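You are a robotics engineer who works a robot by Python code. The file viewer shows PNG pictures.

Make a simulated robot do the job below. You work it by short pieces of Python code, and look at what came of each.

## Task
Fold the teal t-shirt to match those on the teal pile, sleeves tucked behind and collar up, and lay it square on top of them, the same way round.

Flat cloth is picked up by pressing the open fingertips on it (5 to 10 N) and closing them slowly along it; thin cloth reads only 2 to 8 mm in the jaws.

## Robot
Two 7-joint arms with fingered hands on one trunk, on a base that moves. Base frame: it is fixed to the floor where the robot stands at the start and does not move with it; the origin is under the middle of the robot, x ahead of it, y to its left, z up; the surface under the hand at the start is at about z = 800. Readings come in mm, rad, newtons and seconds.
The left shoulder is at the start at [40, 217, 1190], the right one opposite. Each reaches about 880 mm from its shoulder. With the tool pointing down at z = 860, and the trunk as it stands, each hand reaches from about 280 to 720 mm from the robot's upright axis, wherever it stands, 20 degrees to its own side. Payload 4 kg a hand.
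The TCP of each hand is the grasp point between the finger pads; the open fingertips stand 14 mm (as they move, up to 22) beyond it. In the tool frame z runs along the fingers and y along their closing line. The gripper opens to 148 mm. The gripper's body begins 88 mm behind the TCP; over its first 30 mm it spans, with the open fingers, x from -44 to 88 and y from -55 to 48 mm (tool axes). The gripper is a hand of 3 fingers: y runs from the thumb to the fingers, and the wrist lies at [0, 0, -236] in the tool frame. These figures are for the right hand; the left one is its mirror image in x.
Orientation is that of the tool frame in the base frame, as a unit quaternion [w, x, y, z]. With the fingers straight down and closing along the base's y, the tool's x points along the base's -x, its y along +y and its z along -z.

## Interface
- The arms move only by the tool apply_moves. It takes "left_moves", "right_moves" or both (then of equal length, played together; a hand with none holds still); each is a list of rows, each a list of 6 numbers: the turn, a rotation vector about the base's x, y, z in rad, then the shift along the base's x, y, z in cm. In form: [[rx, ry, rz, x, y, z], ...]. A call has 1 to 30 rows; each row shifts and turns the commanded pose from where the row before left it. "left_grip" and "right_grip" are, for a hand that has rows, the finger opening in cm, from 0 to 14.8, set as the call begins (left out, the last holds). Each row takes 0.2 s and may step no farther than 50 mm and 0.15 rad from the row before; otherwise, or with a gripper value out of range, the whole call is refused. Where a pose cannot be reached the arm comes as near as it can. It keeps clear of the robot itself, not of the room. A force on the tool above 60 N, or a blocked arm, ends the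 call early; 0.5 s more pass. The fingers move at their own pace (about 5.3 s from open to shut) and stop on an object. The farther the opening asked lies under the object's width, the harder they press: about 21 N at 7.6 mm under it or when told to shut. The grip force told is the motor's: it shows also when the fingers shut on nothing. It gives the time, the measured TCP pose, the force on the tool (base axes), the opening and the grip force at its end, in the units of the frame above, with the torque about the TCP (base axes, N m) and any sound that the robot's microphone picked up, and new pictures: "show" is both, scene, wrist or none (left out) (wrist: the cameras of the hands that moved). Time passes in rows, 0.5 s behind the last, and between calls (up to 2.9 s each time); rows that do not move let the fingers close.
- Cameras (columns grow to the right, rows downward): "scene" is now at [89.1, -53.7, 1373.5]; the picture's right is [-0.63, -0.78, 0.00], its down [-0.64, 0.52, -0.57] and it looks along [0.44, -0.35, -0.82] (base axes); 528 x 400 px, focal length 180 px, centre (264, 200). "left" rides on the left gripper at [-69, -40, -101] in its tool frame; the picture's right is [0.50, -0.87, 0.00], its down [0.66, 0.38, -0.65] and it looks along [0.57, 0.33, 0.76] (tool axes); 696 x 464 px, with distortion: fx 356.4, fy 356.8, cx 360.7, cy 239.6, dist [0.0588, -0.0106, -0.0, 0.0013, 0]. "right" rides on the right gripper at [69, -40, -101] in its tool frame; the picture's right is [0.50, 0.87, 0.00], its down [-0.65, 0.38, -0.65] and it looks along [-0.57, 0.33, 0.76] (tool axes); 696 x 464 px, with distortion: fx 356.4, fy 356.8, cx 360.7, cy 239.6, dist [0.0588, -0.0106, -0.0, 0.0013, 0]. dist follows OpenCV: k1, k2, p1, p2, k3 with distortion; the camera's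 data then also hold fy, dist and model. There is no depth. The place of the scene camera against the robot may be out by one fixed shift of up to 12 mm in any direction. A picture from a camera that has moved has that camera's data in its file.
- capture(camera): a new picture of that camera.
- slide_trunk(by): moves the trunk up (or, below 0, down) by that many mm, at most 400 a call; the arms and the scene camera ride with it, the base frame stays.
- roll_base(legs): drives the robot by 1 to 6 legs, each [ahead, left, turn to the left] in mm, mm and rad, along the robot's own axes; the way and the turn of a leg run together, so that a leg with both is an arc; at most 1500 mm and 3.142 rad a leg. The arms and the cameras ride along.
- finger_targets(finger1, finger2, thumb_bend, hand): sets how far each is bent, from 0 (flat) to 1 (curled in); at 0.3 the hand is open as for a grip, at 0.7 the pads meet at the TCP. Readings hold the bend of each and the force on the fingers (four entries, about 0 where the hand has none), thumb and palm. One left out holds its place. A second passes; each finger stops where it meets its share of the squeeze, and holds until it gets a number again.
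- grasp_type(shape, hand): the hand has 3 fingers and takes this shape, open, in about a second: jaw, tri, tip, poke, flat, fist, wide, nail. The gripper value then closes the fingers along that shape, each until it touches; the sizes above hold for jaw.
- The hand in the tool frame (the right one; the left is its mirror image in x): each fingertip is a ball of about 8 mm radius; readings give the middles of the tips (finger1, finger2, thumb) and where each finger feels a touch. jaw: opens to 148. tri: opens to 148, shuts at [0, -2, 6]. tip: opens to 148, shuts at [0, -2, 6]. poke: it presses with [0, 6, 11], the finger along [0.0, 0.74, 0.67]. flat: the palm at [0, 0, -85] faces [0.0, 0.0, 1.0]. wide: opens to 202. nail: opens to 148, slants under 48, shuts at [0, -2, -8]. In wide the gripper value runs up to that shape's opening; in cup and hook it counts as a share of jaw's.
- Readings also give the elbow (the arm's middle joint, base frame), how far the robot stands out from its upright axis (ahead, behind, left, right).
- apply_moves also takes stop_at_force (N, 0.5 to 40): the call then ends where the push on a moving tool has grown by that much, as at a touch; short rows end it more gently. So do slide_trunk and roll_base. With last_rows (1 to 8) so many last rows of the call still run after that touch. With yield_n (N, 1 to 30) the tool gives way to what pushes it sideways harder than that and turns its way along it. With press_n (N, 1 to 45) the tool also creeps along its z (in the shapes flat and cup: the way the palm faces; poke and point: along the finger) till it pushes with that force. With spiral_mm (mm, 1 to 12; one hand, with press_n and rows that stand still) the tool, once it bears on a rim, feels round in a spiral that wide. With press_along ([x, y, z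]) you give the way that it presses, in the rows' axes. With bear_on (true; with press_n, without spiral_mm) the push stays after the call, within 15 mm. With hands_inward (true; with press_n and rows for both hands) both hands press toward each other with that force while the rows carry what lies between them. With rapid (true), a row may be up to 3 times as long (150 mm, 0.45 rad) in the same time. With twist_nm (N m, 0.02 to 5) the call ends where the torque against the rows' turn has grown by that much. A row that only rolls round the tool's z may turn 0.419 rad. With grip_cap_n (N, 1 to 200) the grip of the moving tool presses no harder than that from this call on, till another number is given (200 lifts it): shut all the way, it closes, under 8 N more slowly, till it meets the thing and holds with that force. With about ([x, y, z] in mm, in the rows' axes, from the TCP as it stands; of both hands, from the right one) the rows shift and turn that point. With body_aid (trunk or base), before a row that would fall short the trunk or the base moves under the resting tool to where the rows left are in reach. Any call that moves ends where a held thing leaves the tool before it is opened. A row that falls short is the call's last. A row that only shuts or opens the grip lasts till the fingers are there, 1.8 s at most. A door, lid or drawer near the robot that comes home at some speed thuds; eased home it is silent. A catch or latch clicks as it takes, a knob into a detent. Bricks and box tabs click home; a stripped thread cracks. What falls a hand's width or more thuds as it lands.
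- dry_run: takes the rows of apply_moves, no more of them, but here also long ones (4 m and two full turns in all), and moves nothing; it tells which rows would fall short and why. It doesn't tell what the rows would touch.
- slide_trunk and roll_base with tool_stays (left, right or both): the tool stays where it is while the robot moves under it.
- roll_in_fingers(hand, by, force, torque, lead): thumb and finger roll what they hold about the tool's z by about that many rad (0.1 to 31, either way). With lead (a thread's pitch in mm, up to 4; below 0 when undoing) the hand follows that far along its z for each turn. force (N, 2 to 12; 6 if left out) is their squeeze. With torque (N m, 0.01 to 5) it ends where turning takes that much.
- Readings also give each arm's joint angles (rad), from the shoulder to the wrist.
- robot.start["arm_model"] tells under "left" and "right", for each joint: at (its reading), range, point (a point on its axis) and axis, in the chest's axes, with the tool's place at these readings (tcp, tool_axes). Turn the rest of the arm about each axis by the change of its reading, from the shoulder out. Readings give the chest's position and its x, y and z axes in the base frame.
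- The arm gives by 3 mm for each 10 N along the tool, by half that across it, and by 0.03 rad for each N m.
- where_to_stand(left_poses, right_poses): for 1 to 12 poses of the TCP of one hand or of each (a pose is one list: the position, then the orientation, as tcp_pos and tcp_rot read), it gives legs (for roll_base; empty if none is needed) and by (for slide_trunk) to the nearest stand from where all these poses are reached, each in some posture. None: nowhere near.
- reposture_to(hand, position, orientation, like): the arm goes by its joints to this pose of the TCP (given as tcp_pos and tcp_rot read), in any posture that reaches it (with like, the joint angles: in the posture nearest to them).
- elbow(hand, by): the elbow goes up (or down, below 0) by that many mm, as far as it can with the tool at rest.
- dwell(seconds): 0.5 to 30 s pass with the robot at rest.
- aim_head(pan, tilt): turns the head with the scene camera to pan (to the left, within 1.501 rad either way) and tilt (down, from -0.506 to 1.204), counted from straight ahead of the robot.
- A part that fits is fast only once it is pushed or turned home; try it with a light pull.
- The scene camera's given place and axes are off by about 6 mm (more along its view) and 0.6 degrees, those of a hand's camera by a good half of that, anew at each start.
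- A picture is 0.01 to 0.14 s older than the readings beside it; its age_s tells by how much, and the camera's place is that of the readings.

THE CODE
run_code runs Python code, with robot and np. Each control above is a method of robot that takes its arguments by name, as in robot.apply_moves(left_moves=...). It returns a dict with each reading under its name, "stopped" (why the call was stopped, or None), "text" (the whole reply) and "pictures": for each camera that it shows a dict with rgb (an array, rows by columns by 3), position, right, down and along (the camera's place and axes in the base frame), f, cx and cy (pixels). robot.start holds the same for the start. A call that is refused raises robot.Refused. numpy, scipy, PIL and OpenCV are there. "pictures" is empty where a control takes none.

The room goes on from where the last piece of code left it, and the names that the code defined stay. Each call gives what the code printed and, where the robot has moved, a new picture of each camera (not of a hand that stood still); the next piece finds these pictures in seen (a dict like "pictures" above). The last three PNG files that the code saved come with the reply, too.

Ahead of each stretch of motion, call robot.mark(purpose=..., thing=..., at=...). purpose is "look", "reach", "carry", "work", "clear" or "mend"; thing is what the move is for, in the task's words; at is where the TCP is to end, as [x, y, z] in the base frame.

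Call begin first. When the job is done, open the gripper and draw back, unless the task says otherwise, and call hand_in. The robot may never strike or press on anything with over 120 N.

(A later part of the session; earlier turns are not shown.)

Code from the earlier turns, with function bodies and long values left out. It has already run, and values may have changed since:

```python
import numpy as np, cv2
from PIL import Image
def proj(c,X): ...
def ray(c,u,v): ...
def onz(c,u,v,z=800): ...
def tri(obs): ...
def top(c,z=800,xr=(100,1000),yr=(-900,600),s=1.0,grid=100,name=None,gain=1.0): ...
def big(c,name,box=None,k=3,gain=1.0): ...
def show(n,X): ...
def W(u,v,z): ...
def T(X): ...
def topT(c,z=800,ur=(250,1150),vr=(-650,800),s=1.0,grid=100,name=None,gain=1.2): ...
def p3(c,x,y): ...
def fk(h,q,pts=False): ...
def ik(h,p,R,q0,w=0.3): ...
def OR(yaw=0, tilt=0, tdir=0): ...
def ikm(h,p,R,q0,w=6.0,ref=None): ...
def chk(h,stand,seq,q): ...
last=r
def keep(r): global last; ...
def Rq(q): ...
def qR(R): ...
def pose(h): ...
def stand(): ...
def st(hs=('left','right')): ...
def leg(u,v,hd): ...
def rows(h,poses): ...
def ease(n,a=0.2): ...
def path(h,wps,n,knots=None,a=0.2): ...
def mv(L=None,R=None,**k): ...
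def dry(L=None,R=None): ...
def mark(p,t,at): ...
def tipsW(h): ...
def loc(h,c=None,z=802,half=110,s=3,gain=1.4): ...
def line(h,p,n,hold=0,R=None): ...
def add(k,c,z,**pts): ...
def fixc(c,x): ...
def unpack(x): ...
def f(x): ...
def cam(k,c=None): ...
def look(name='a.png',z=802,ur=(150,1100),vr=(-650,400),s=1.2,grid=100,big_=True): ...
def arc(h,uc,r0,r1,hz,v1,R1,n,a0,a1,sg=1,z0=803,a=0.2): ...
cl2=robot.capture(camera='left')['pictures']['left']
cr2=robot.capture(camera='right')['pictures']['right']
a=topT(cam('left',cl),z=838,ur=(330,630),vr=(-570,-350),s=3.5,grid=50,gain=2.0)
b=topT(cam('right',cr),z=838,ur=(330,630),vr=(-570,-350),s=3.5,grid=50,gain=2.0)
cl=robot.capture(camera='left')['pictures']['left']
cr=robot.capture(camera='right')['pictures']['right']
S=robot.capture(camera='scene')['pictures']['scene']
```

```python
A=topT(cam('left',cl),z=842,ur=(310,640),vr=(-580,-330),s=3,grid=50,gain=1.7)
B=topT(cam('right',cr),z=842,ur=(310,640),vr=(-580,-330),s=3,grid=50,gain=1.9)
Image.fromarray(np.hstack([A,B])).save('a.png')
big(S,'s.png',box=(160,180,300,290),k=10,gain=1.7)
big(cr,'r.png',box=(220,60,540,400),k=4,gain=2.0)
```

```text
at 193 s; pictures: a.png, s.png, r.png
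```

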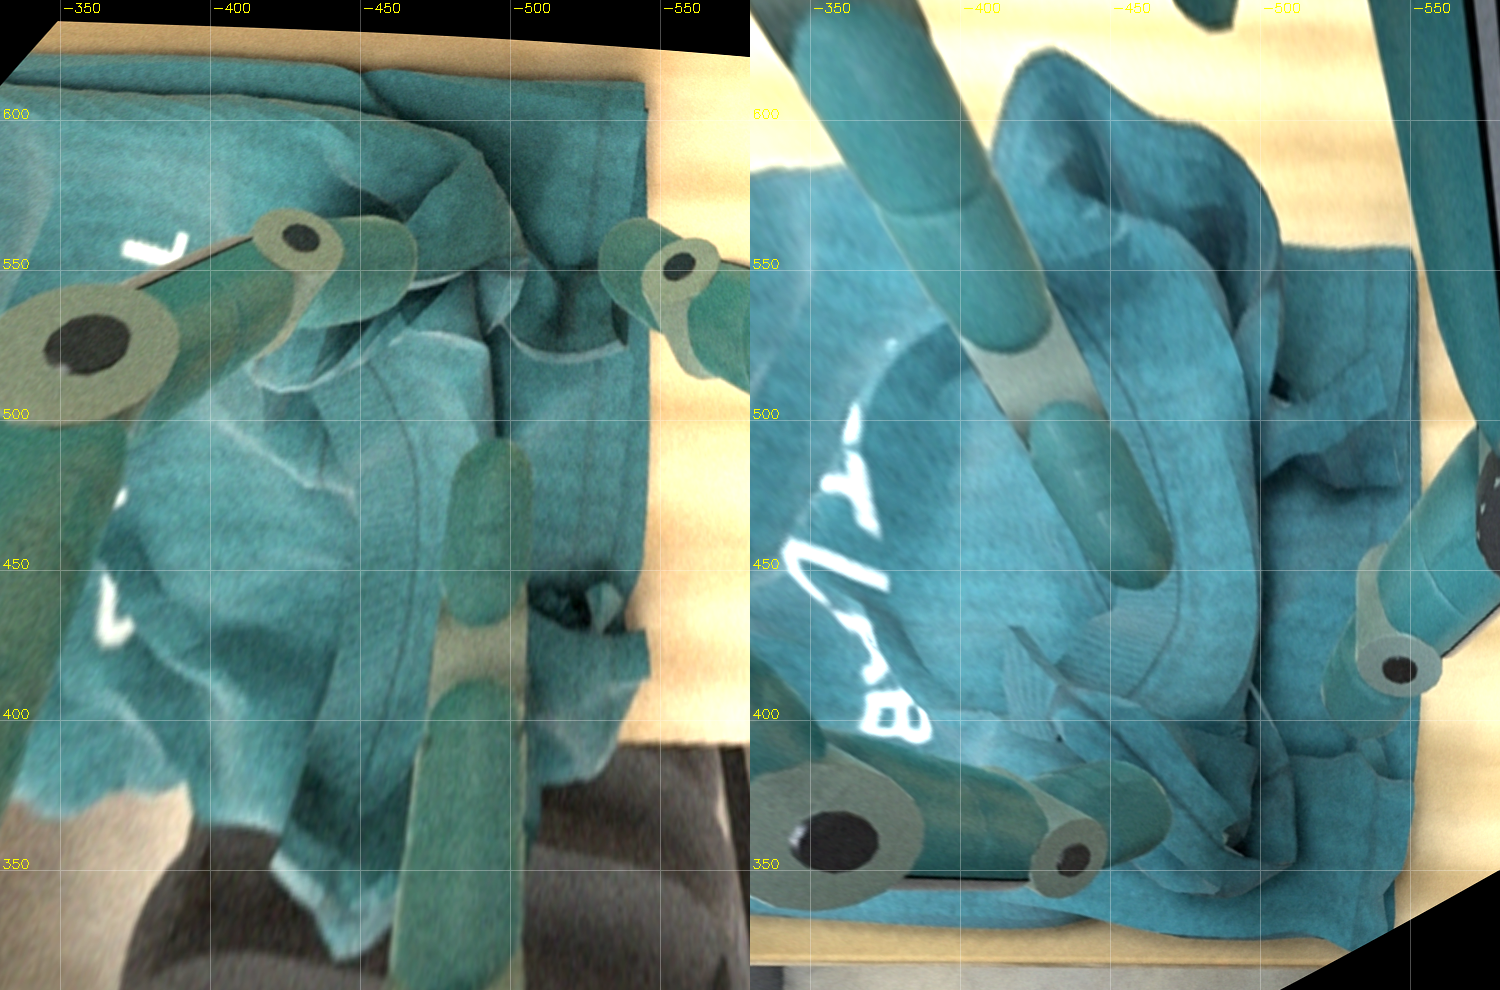

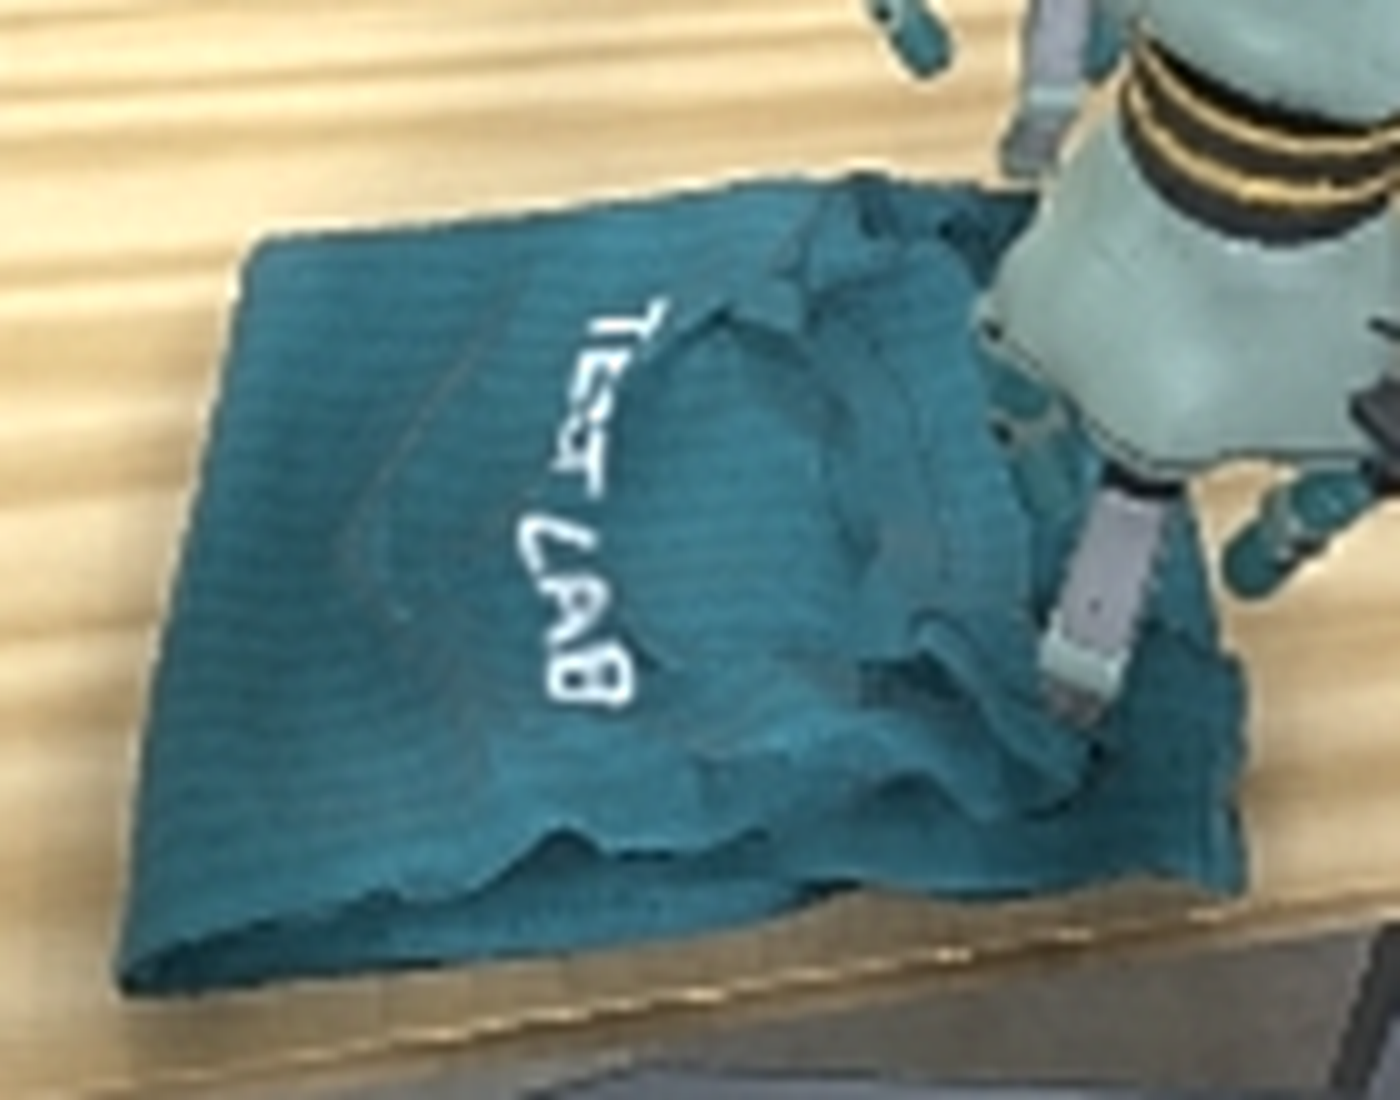

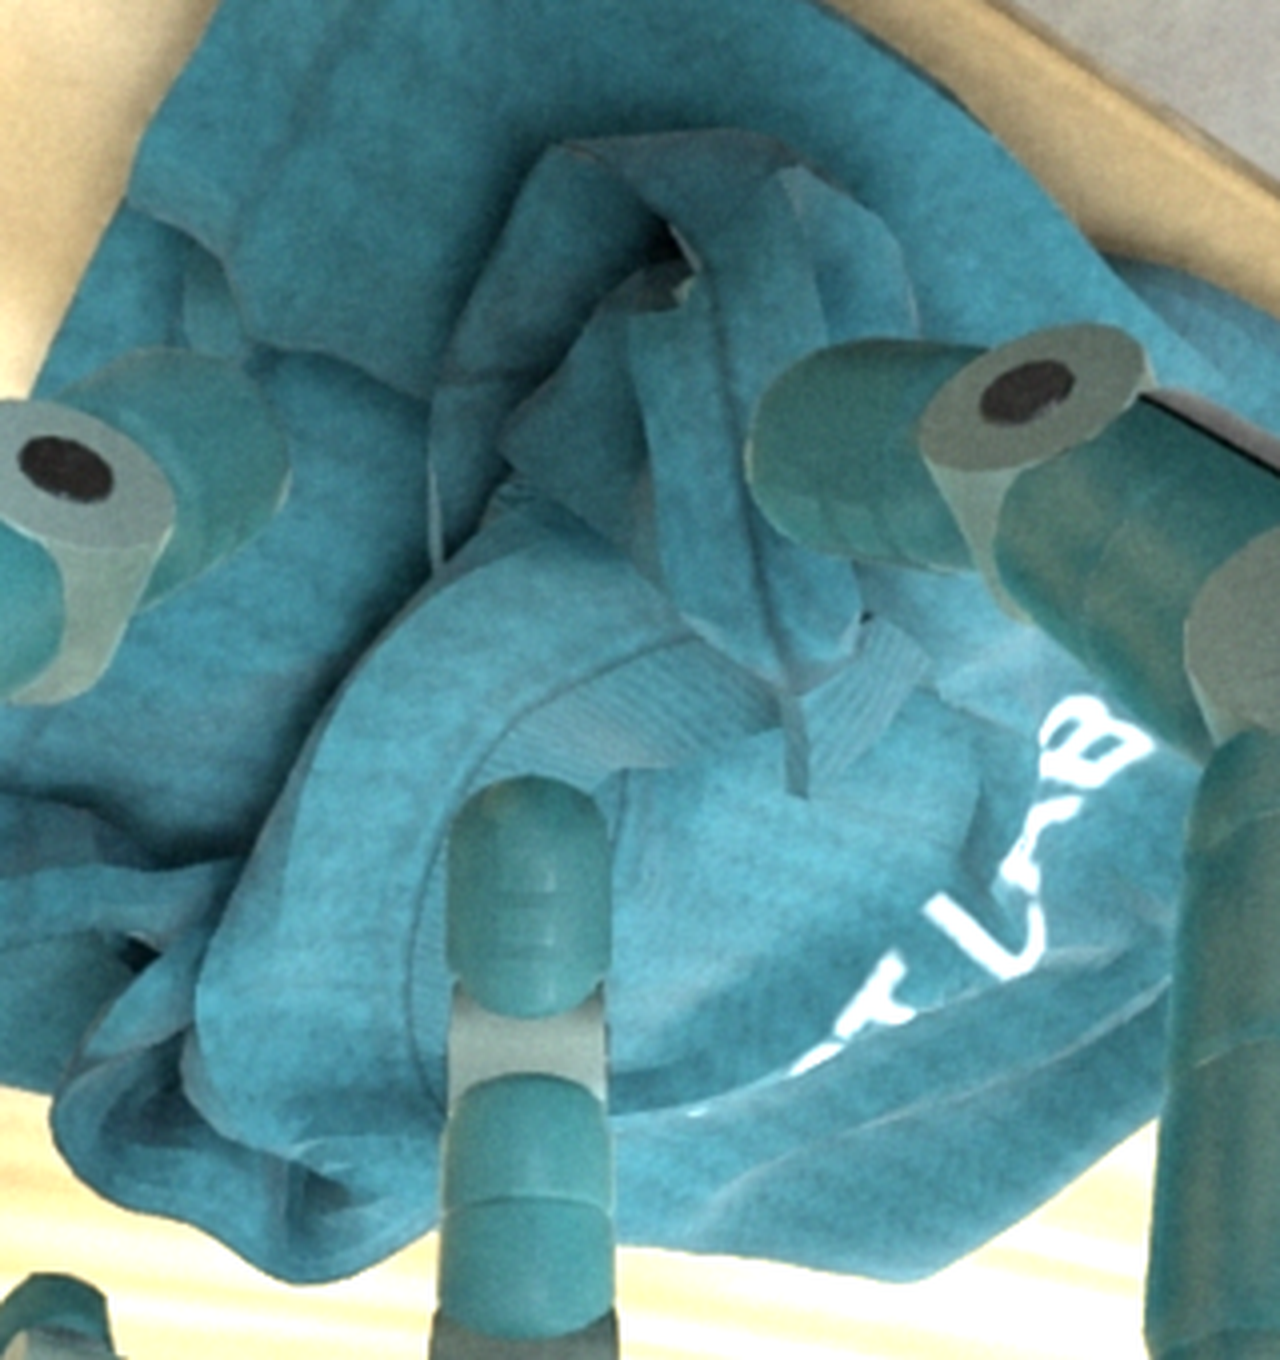

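```python
CL,CR,CS=cam('left',cl),cam('right',cr),cam('scene',S)
def t3(n,obs):
    X,e=tri(obs);print(n,np.round(T(X),1),e)
t3('L corner',[(CR,475,302.5),(CL,211,306)])
t3('L corner',[(CR,475,302.5),(CL,211,306),(CS,212.5,234.5)])
t3('near neck tip',[(CR,419.3,259.3),(CL,297.5,361)])
t3('near neck junction',[(CR,416,232.5),(CL,327.5,381)])
t3('T top',[(CL,170,162),(CS,226,211.5)])
big(cl,'l.png',box=(200,60,480,400),k=4,gain=1.8)
```

```text
L corner [ 440.  -371.   855.7] [array([-6.8, -5.9]), array([-7.3,  5.2])]
L corner [ 439.1 -357.6  851.8] [array([ 5.6, -7.1]), array([-20.8,   0.8]), array([ 5.1, -0.4])]
near neck tip [ 408.4 -443.3  871.3] [array([1.1, 0.8]), array([ 0.9, -0.6])]
near neck junction [ 388.6 -463.1  875.5] [array([-1.4, -1. ]), array([-1. ,  0.6])]
T top [ 548.4 -378.8  825.7] [array([3.4, 0.3]), array([-0.5, -0.3])]
at 193 s; pictures: l.png
```

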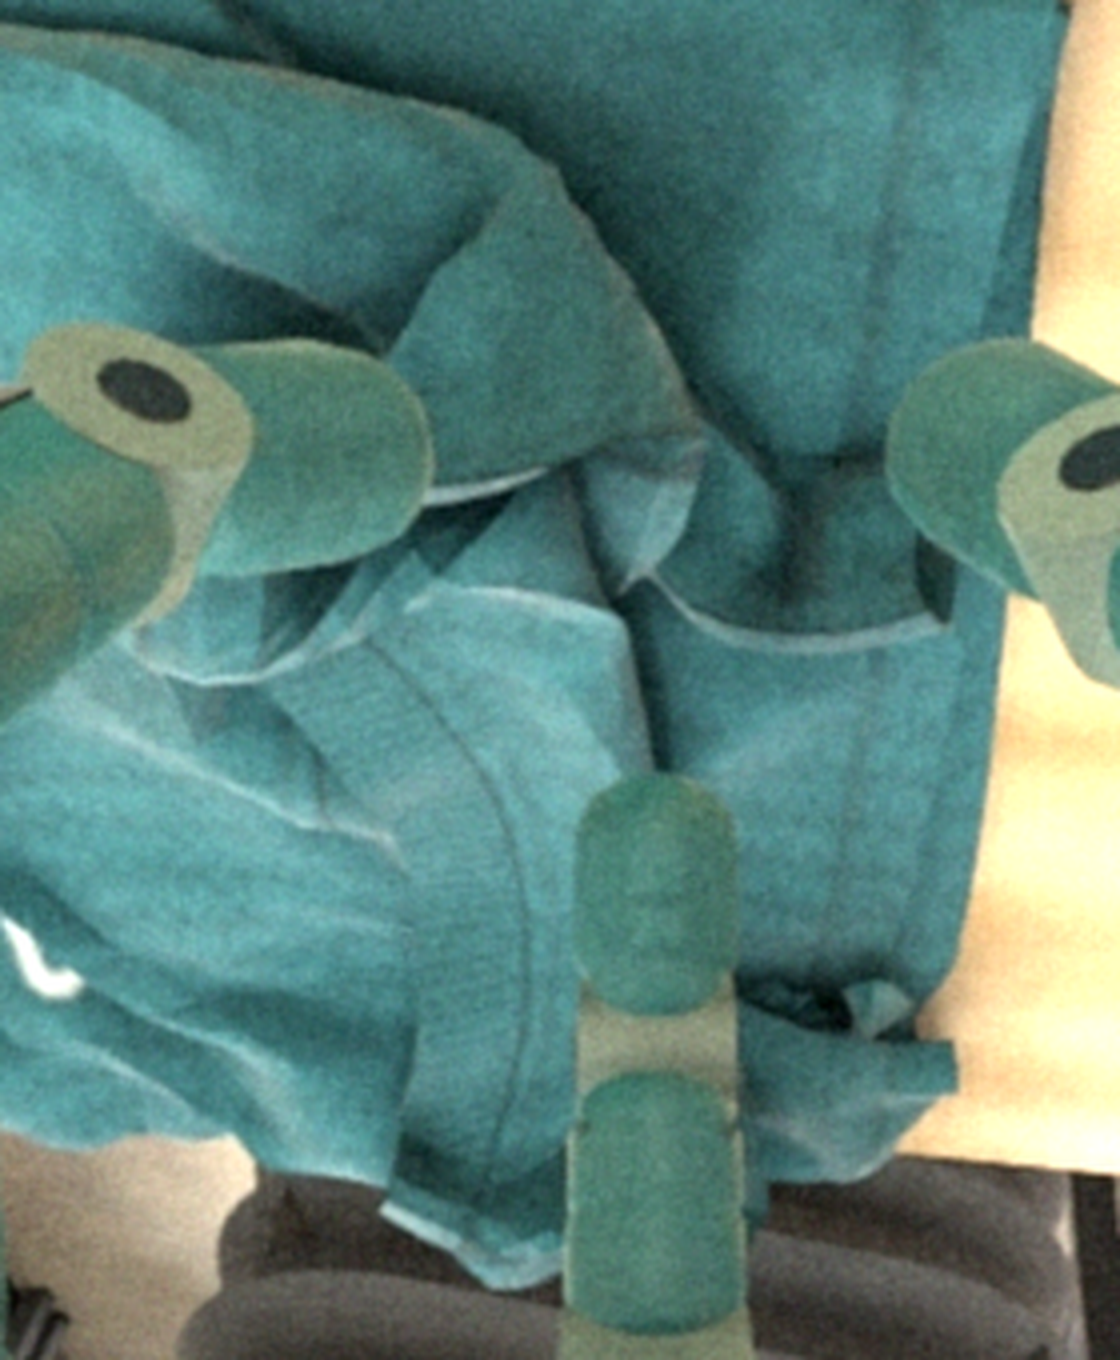

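```python
t3('far neck tip',[(CL,232.5,220),(CS,240.5,212.5)])
t3('far neck low',[(CL,250,230),(CS,240.5,212.5)])
t3('B top',[(CR,507,246),(CL,219,307),(CS,223,250)])
t3('B top',[(CR,507,246),(CS,223,250)])
t3('L corner',[(CR,475,302.5),(CS,212.5,234.5)])
t3('far crest',[(CR,296,380),(CS,246,197.5)])
t3('far bend corner',[(CR,234,340),(CL,375,168)])
t3('far bend corner2',[(CR,234,340),(CL,338,103)])
t3('back bend far',[(CR,269,312),(CL,355,215)])
t3('near neck tip',[(CR,419.3,259.3),(CL,297.5,361),(CS,252,243)])
# epipolar helper: draw rays of right-cam points into left image
def epi(c1,pts,c2,zs=np.arange(810,891,10),k=3,gain=1.7):
    o=cv2.resize(np.clip(c2['rgb']*gain,0,255).astype(np.uint8),None,fx=k,fy=k,interpolation=cv2.INTER_CUBIC)
    cols=[(255,0,0),(255,255,0),(255,0,255),(0,0,255),(255,128,0)]
    for i,(a,b) in enumerate(pts):
        for z in zs:
            q=proj(c2,onz(c1,a,b,z))
            if np.isfinite(q).all():
                q=tuple(int(x) for x in (q+.5)*k);cv2.circle(o,q,3,cols[i%5],-1);cv2.putText(o,str(z),(q[0]+4,q[1]),0,0.4,cols[i%5],1)
    return o
o=epi(CR,[(296,380),(234,340),(269,312),(265,352)],CL)
Image.fromarray(o[200:1000,500:1500]).resize((1500,1200)).save('a.png')
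```

```text
far neck tip [ 520.6 -424.6  846.4] [array([12.2,  1.1]), array([-1.9, -0.8])]
far neck low [ 515.4 -429.2  848.5] [array([3. , 0.2]), array([-0.5, -0.2])]
B top [ 402.8 -360.9  828.2] [array([-7.5, -6. ]), array([4.3, 4.6]), array([-2.9, -1.2])]
B top [ 392.3 -371.6  843.8] [array([ 2.1, -4.3]), array([-0.1, -1.1])]
L corner [ 454.1 -340.2  839.2] [array([ 2.7, -4.5]), array([ 0.2, -1.4])]
far crest [ 556.6 -455.3  873.9] [array([ 0.6, -0.5]), array([ 0.1, -0.2])]
far bend corner [ 558.1 -506.1  847.7] [array([-0.5, -0.1]), array([-0.8,  0.1])]
far bend corner2 [ 585.9 -493.8  832.3] [array([6.7, 2.4]), array([11.9, -2.2])]
back bend far [ 523.6 -491.7  841.6] [array([-0.7, -0.2]), array([-0.9,  0.2])]
near neck tip [ 397.6 -447.2  867.7] [array([  5.4, -18.1]), array([9.7, 3.1]), array([-3.2, -4.1])]
at 193 s; pictures: a.png
```

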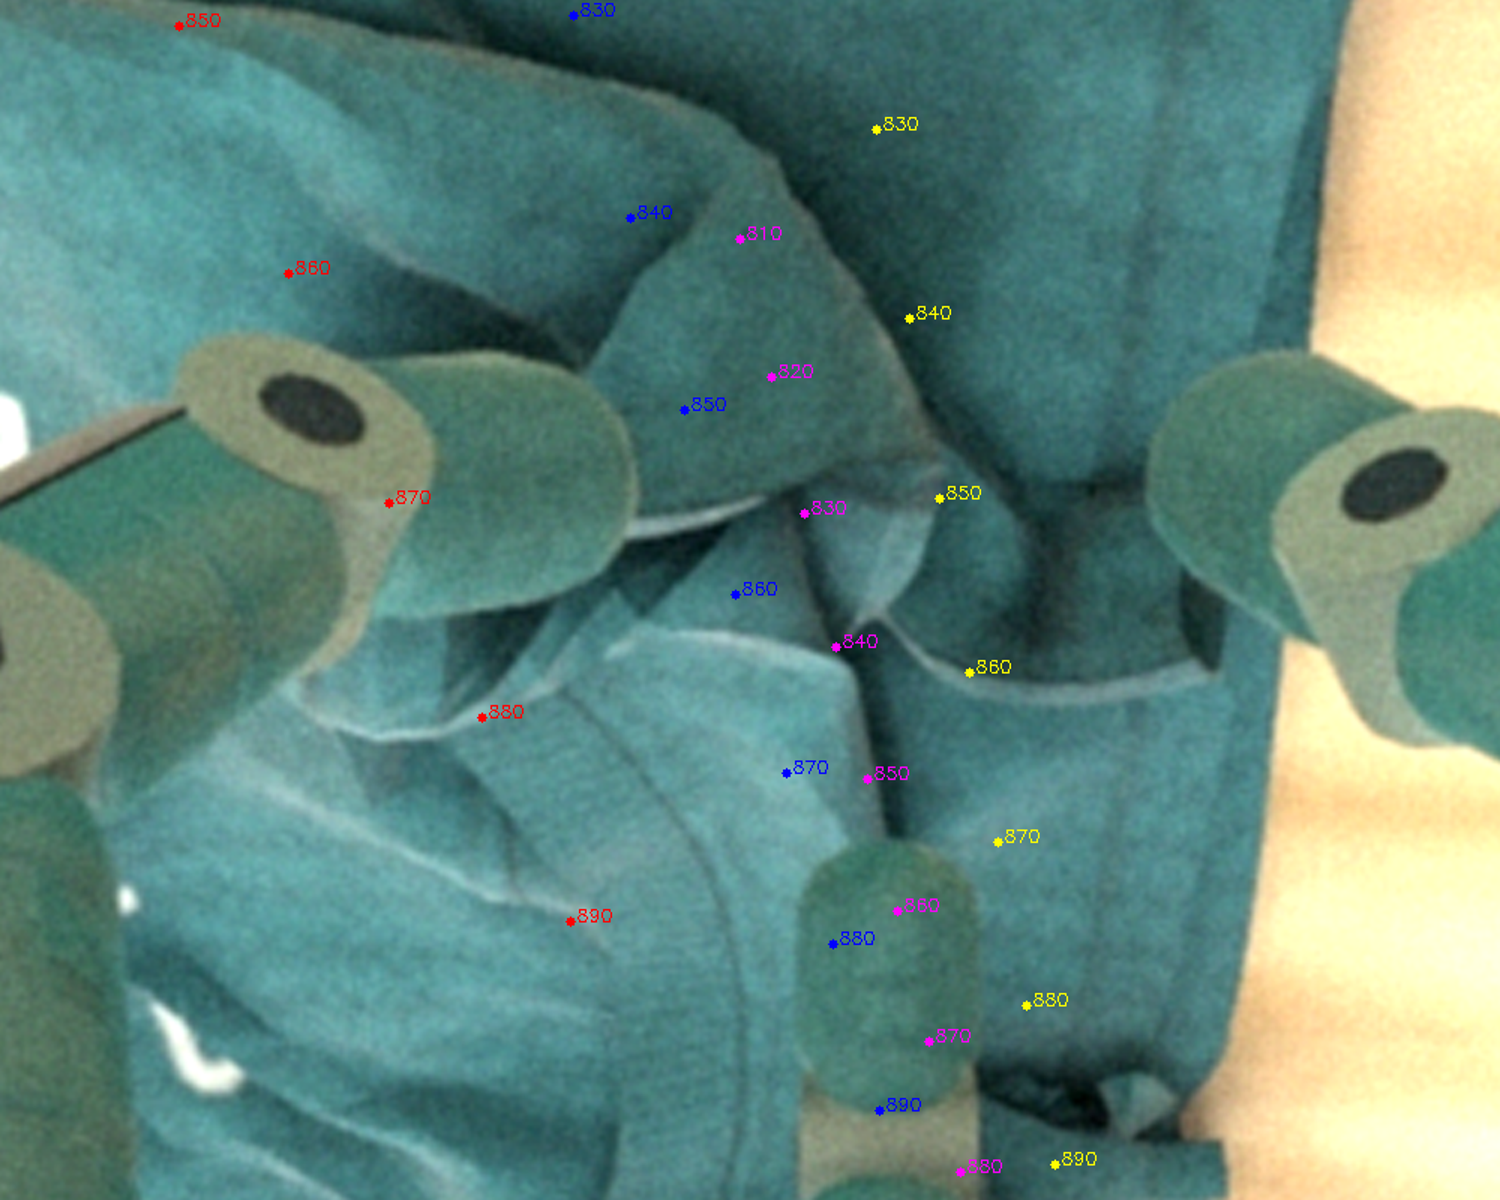

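```python
pts=[(416,232.5),(406,190),(395,128),(360,97),(419,103)]
o=epi(CR,pts,CS,zs=np.arange(820,891,10),k=16,gain=1.8)
Image.fromarray(o[215*16:280*16,220*16:300*16]).save('a.png')
for p in pts:
    print(p,[tuple(np.round(T(onz(CR,*p,z))).astype(int)) for z in (835,850,865,875)])
print(robot.start['arm_model']['left'].keys() if hasattr(robot.start['arm_model']['left'],'keys') else '')
for h in ('left','right'):
    m=robot.start['arm_model'][h]
    print(h,[j['range'] for j in m['joints']] if 'joints' in m else m)
```

```text
(416, 232.5) [(np.int64(417), np.int64(-430), np.int64(835)), (np.int64(406), np.int64(-442), np.int64(850)), (np.int64(396), np.int64(-454), np.int64(865)), (np.int64(389), np.int64(-462), np.int64(875))]
(406, 190) [(np.int64(390), np.int64(-456), np.int64(835)), (np.int64(383), np.int64(-466), np.int64(850)), (np.int64(375), np.int64(-475), np.int64(865)), (np.int64(369), np.int64(-482), np.int64(875))]
(395, 128) [(np.int64(361), np.int64(-484), np.int64(835)), (np.int64(355), np.int64(-491), np.int64(850)), (np.int64(350), np.int64(-498), np.int64(865)), (np.int64(347), np.int64(-503), np.int64(875))]
(360, 97) [(np.int64(355), np.int64(-508), np.int64(835)), (np.int64(350), np.int64(-513), np.int64(850)), (np.int64(346), np.int64(-518), np.int64(865)), (np.int64(343), np.int64(-521), np.int64(875))]
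(419, 103) [(np.int64(345), np.int64(-481), np.int64(835)), (np.int64(341), np.int64(-488), np.int64(850)), (np.int64(337), np.int64(-495), np.int64(865)), (np.int64(335), np.int64(-500), np.int64(875))]
dict_keys(['at', 'range', 'point', 'axis', 'slides', 'tcp', 'tool_axes'])
left {'at': [1.71287, 0.17052, -1.49261, 1.67115, -2.10557, 2.03453, -0.7395], 'range': [[-1.15192, 2.96706], [-0.40143, 2.56563], [-2.56563, 2.56563], [0.03491, 2.51327], [-2.86234, 2.86234], [-2.86234, 2.86234], [-3.00197, 3.00197]], 'point': [[35.4, 148.6, 0.7], [35.4, 218.7, 0.6], [142.2, 237.3, 16.2], [396.2, 251.2, 55.9], [431.0, 165.0, 68.4], [441.8, -22.9, 85.1], [442.3, -23.0, 30.1]], 'axis': [[0.0, -1.0, 0.0018], [-0.1454, 0.0018, 0.9894], [-0.975, -0.1699, -0.143], [0.158, -0.0787, -0.9843], [-0.0575, 0.9944, -0.0887], [0.636, 0.5847, 0.5037], [-0.0082, 0.003, 1.0]], 'slides': [False, False, False, False, False, False, False], 'tcp': [443.7, -23.6, -150.5], 'tool_axes': [[-1.0, 0.0006, -0.0082], [0.0006, 1.0, -0.003], [0.0082, -0.003, -1.0]]}
right {'at': [-0.21921, 2.12599, 0.19914, 2.19388, -1.56207, 1.44601, 1.8223], 'range': [[-1.15192, 2.96706], [-0.40143, 2.56563], [-2.56563, 2.56563], [0.03491, 2.51327], [-2.86234, 2.86234], [-2.86234, 2.86234], [-3.00197, 3.00197]], 'point': [[35.4, -144.3, 1.2], [35.4, -214.4, 1.3], [47.8, -307.4, 57.9], [106.4, -521.3, 188.6], [192.5, -488.6, 170.4], [332.5, -379.1, 106.5], [332.9, -379.2, 51.5]], 'axis': [[0.0, -1.0, 0.0018], [-0.9769, 0.0004, 0.2137], [0.1126, -0.8488, 0.5165], [-0.0153, 0.5183, 0.8551], [0.7411, 0.58, -0.3383], [-0.2107, 0.8382, -0.503], [0.008, -0.0013, -1.0]], 'slides': [False, False, False, False, False, False, False], 'tcp': [334.3, -379.4, -129.2], 'tool_axes': [[-1.0, 0.001, -0.008], [0.001, 1.0, -0.0013], [0.008, -0.0013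, -1.0]]}
at 193 s; pictures: a.png
```

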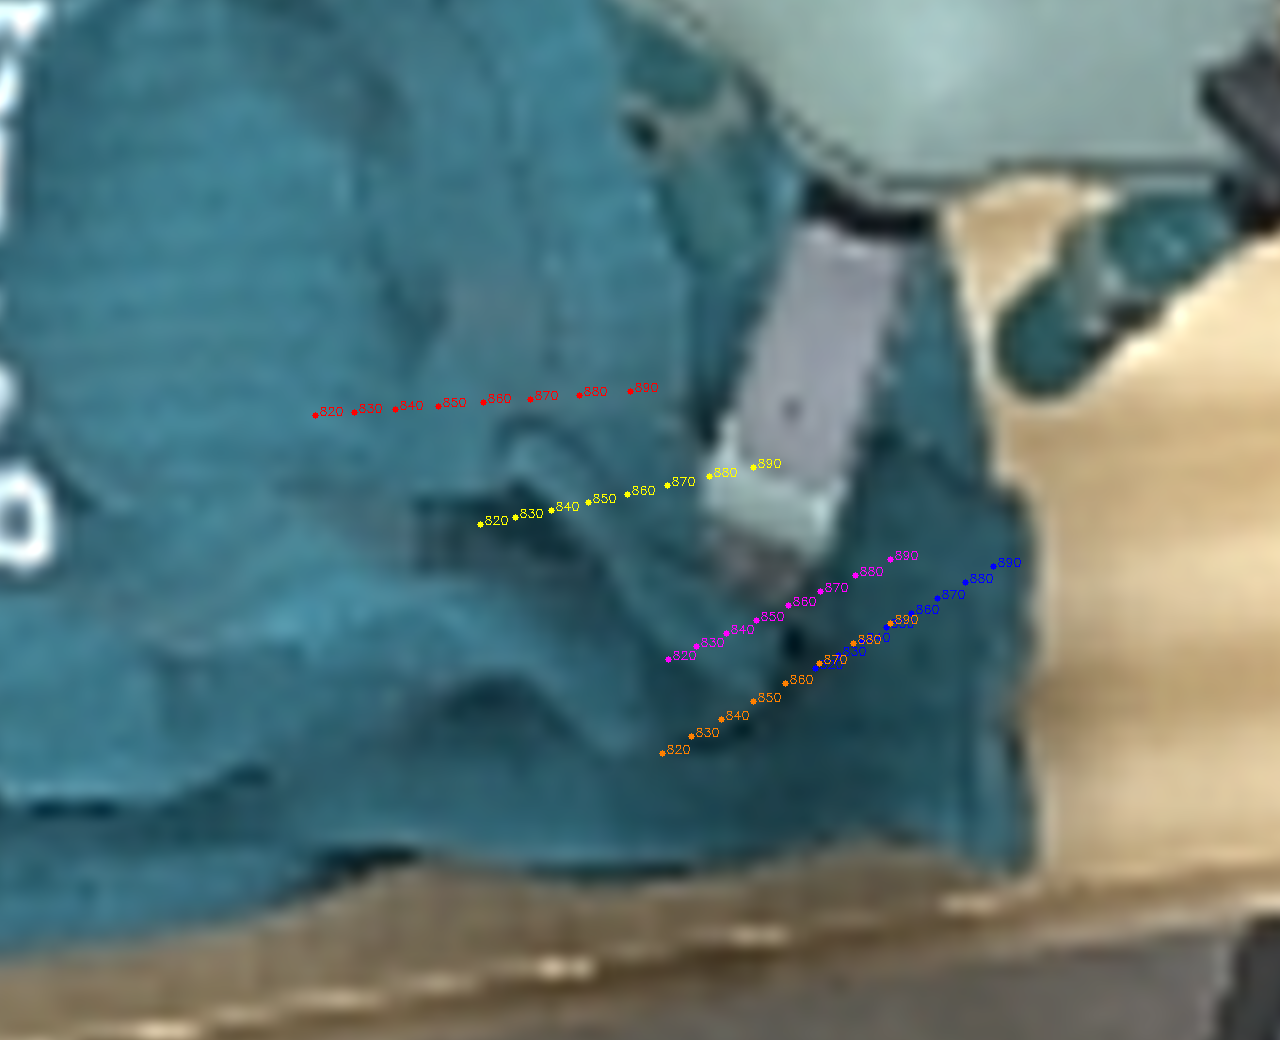

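```python
L=path('left',[((554,-454,886),OR(-45,0))],10)
R=path('right',[((381,-464,880),OR(45,0))],10)
dry(L,R)
q=np.array(last['left_joint angles']);chk('left',stand(),[((554,-454,854),OR(-45)),((565,-490,865),OR(-20,20,70)),((578,-528,835),OR(5,42,60)),((578,-500,820),OR(-45)),((578,-500,820),OR(-90))],q)
q=np.array(last['right_joint angles']);chk('right',stand(),[((381,-464,846),OR(45)),((378,-490,865),OR(20,20,80)),((372,-528,835),OR(0,42,75)),((372,-500,820),OR(45)),((372,-500,820),OR(90))],q)
```

```text
every row is in reach
left fingertips at the last pose, as now bent (base frame): [[429.0, -609.0, 881.0], [403.0, -560.0, 881.0], [374.0, -608.0, 880.0]]
right fingertips at the last pose, as now bent (base frame): [[201.0, -553.0, 875.0], [250.0, -526.0, 875.0], [249.0, -582.0, 875.0]]
left (554, -454, 854) [ 1.7   0.34 -1.83  1.46 -1.91  1.65 -1.55] err 0.0 elbow [ 452. -199. 1139.]
left (565, -490, 865) [ 1.77  0.01 -2.01  1.18 -2.    1.87 -1.2 ] err 0.1 elbow [ 435. -317. 1161.]
left (578, -528, 835) [ 1.65 -0.34 -2.23  0.82 -2.24  2.04 -0.85] err 0.2 elbow [ 387. -428. 1109.]
left (578, -500, 820) [ 1.62  0.18 -1.84  1.19 -1.91  1.62 -1.64] err 0.0 elbow [ 452. -257. 1111.]
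left (578, -500, 820) [ 1.65  0.18 -1.88  1.19 -1.85  1.58 -2.41] err 0.1 elbow [ 451. -259. 1118.]
right (381, -464, 846) [ 1.72  0.12 -1.8   1.92 -1.96  1.58  1.87] err 0.1 elbow [ 346. -733. 1148.]
right (378, -490, 865) [ 1.49  0.45 -1.52  2.12 -2.08  1.51  2.23] err 0.1 elbow [ 301. -841. 1075.]
right (372, -528, 835) [ 0.92  0.72 -1.07  2.22 -2.17  1.37  2.28] err 0.2 elbow [ 186. -907.  936.]
right (372, -500, 820) [ 1.66  0.22 -1.82  2.   -2.05  1.58  1.87] err 0.1 elbow [ 338. -769. 1124.]
right (372, -500, 820) [ 1.69  0.22 -1.86  2.   -2.02  1.53  1.11] err 0.1 elbow [ 338. -766. 1134.]
at 193 s; pictures: scene
```

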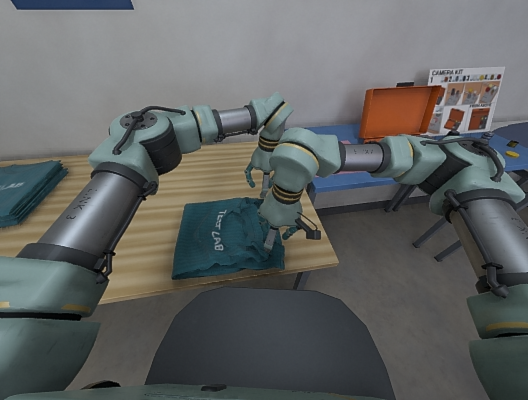

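```python
mark('mend','teal t-shirt',(381,-464,846))
L=path('left',[((556,-460,900),OR(-38,0)),((554,-454,884),OR(-45,0))],11,knots=[0,8,11])
R=path('right',[((380,-470,898),OR(38,0)),((381,-464,880),OR(45,0))],11,knots=[0,8,11])
mv(L,R,left_grip=6.0,right_grip=6.0,show='both');st()
cl2,cr2=last['pictures']['left'],last['pictures']['right']
big(cl2,'l.png',k=2,gain=1.6);big(cr2,'r.png',k=2,gain=1.6)
```

```text
Traceback (most recent call last):
  File "code71", line 4, in <module>
    mv(L,R,left_grip=6.0,right_grip=6.0,show='both');st()
    ~~^^^^^^^^^^^^^^^^^^^^^^^^^^^^^^^^^^^^^^^^^^^^^^
  File "code8", line 40, in mv
    return keep(robot.apply_moves(**k))
                ~~~~~~~~~~~~~~~~~^^^^^
Refused: row 3 steps farther than a row can; nothing moved
at 193 s; pictures: scene
```

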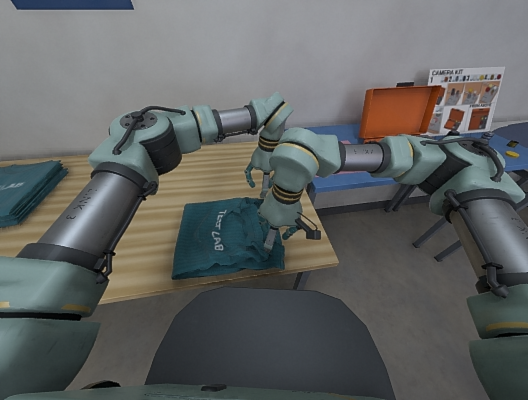

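```python
L=path('left',[((556,-460,900),OR(-38,0)),((554,-454,884),OR(-45,0))],13,knots=[0,10,13])
R=path('right',[((380,-470,898),OR(38,0)),((381,-464,880),OR(45,0))],13,knots=[0,10,13])
mv(L,R,left_grip=6.0,right_grip=6.0,show='both');st()
cl2,cr2=last['pictures']['left'],last['pictures']['right']
big(cl2,'l.png',k=2,gain=1.6);big(cr2,'r.png',k=2,gain=1.6)
```

```text
t 196.4 stopped None stand [   6.6 -422.8  -12.3 1098.3]
left [ 553.7 -453.6  884.4] F [-0.2, -0.2, -0.2] gap 59.5 grip 0.1 q [ 1.72  0.36 -1.74  1.49 -1.97  1.77 -1.58] elb [ 451. -193. 1147.]
   tips [[-33.0, 19.0, 5.6], [33.5, 19.1, 5.9], [0.1, -37.8, 6.6]] ff [0.0, 0.1, 0.0, 0.1, 0.1, 0.0]
right [ 380.6 -464.3  880.3] F [0.4, -0.3, 0.2] gap 58.2 grip 0.0 q [ 1.71  0.14 -1.66  1.95 -2.02  1.76  1.82] elb [ 350. -740. 1147.]
   tips [[33.4, 18.4, 6.6], [-33.2, 18.6, 6.4], [0.3, -37.7, 5.6]] ff [0.0, 0.0, 0.0, 0.0, 0.1, 0.0]
at 196 s; pictures: scene, right, left, l.png, r.png
```

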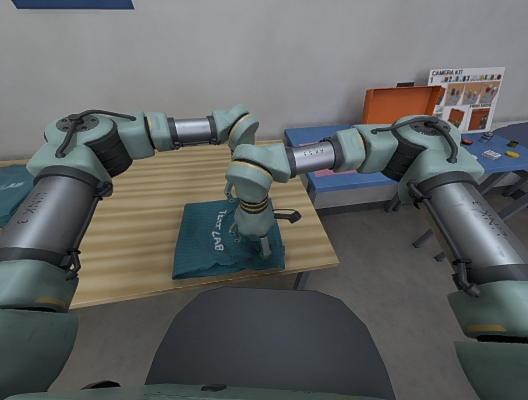

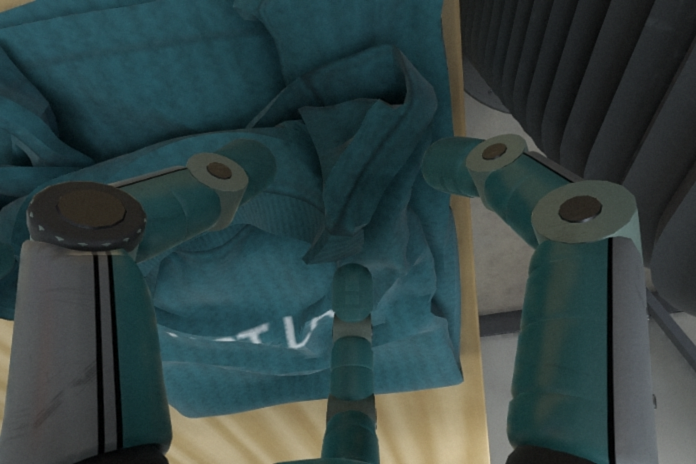

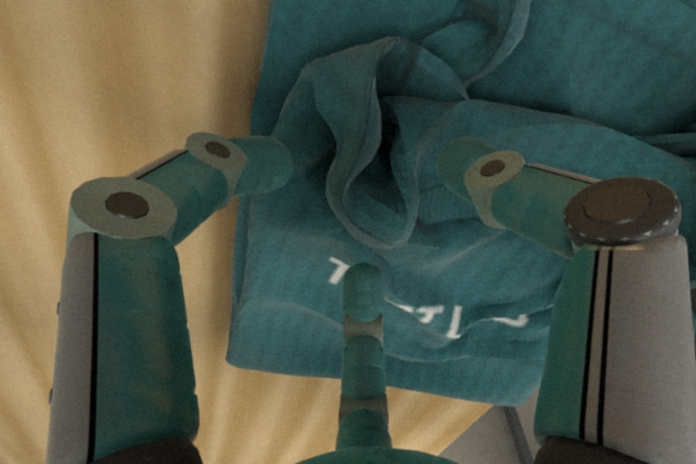

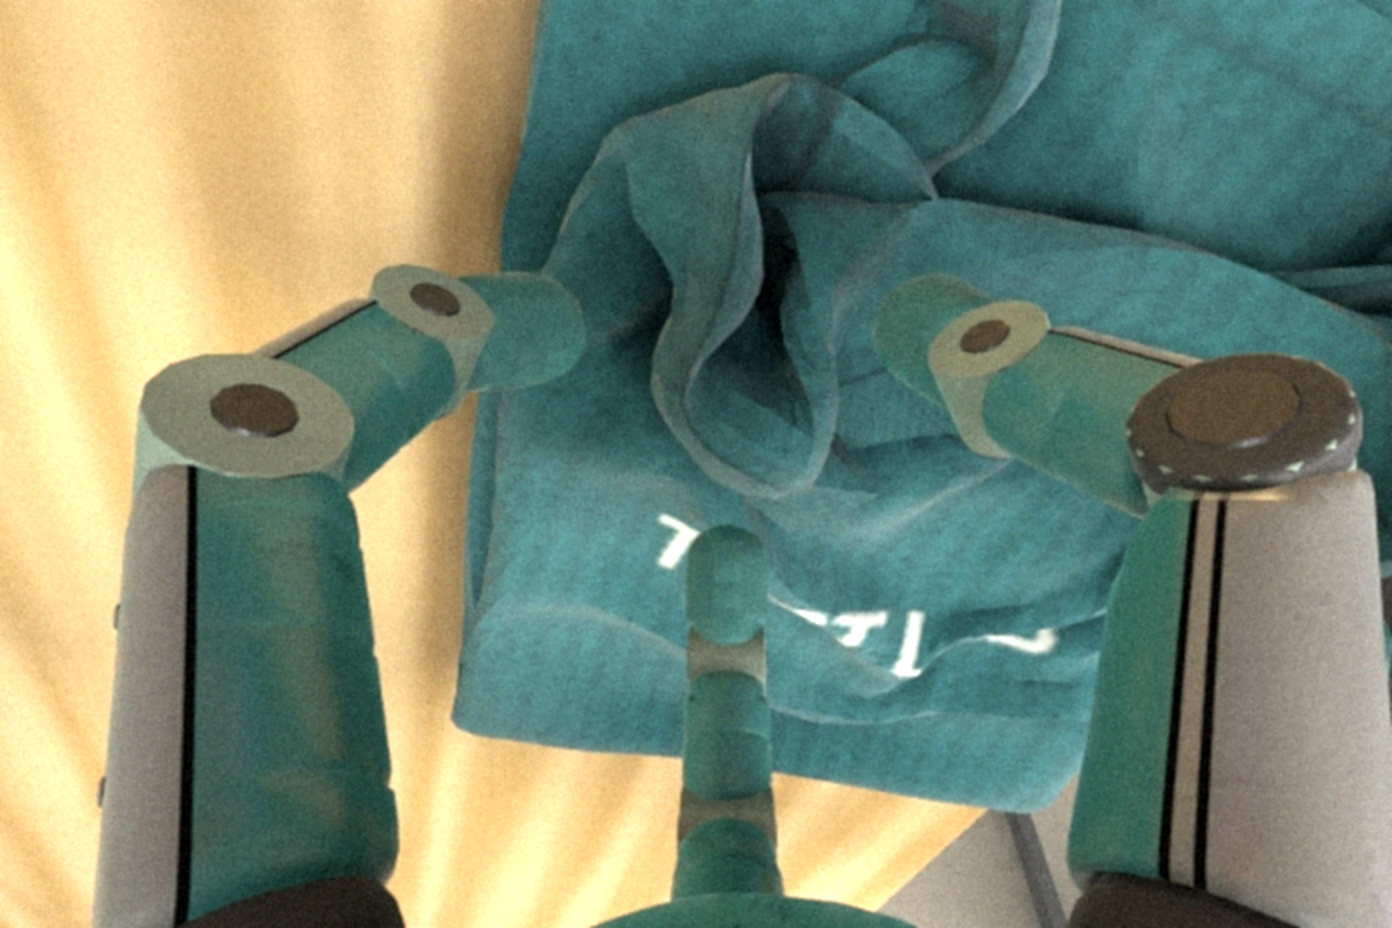

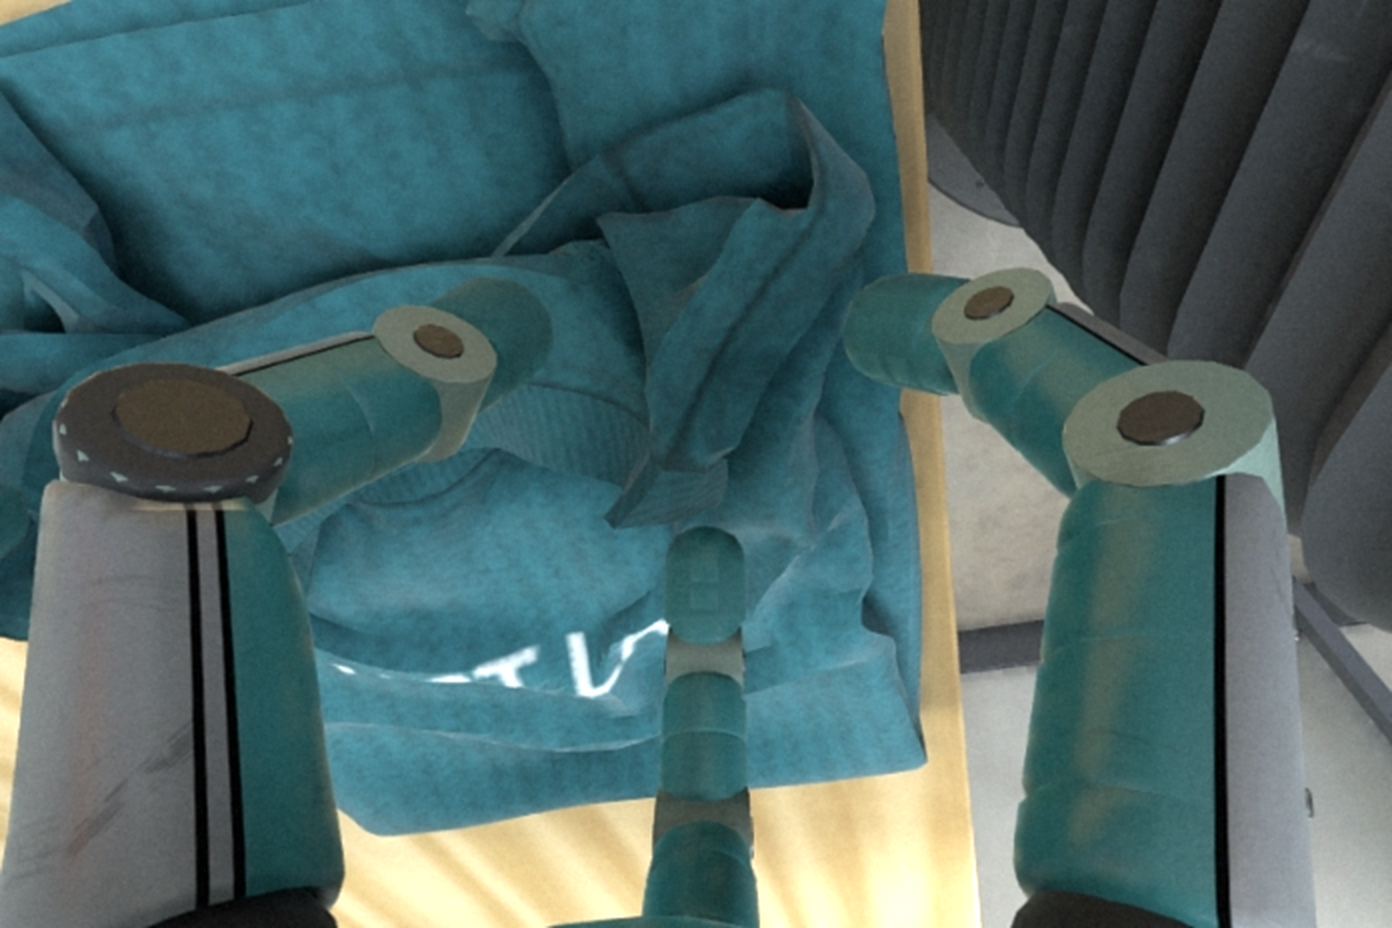

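```python
CL2,CR2=cam('left',cl2),cam('right',cr2)
t3('near neck tip',[(CR,419.3,259.3),(CR2,304.5,262)])
t3('near neck tip',[(CR,419.3,259.3),(CR2,304.5,262),(CL,297.5,361)])
t3('near junction',[(CR,416,232.5),(CR2,329,231)])
t3('near cave',[(CR,392,125),(CR2,403,104)])
t3('near outer corner',[(CR,360,97),(CR2,395,46)])
t3('near inner point',[(CR,345,169),(CR2,299,107)])
t3('T top',[(CL,170,162),(CL2,329,258)])
t3('T top b',[(CL,168,155),(CL2,333,283)])
t3('far bend corner',[(CL2,392,38),(CL,375,168)])
o=epi(CL2,[(385,247),(328,195),(415,200),(375,130)],CL,zs=np.arange(830,891,10))
o2=epi(CL2,[(385,247),(328,195),(415,200),(375,130)],CR,zs=np.arange(830,891,10))
Image.fromarray(np.hstack([o[400:850,600:1150],o2[850:1300,650:1200]])).resize((1980,810)).save('a.png')
big(cl2,'l.png',box=(260,10,500,290),k=5,gain=2.0)
```

```text
near neck tip [ 410.7 -441.1  868.3] [array([0.5, 0.4]), array([-0.2, -0.7])]
near neck tip [ 408.8 -443.4  871.4] [array([0.5, 1.4]), array([ 1.1, -0.1]), array([ 0.9, -0.8])]
near junction [ 395.2 -454.1  866.4] [array([0.8, 0.5]), array([-0.3, -1.1])]
near cave [ 355.6 -491.2  847.6] [array([1.8, 0.8]), array([-0.9, -2.4])]
near outer corner [ 354.6 -507.7  836.3] [array([1.3, 0.4]), array([-0.7, -1.7])]
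near inner point [ 400.  -490.7  821.7] [array([-0.3, -0.1]), array([0.2, 0.4])]
T top [ 556.8 -389.4  839.5] [array([ 1.4, -0.8]), array([-0. ,  1.5])]
T top b [ 554.1 -379.4  838.2] [array([-9.5,  9.2]), array([ -3. , -12.3])]
far bend corner [ 558.9 -506.6  849.1] [array([ 0.1, -0.3]), array([-0.2, -0. ])]
at 196 s; pictures: a.png, l.png
```

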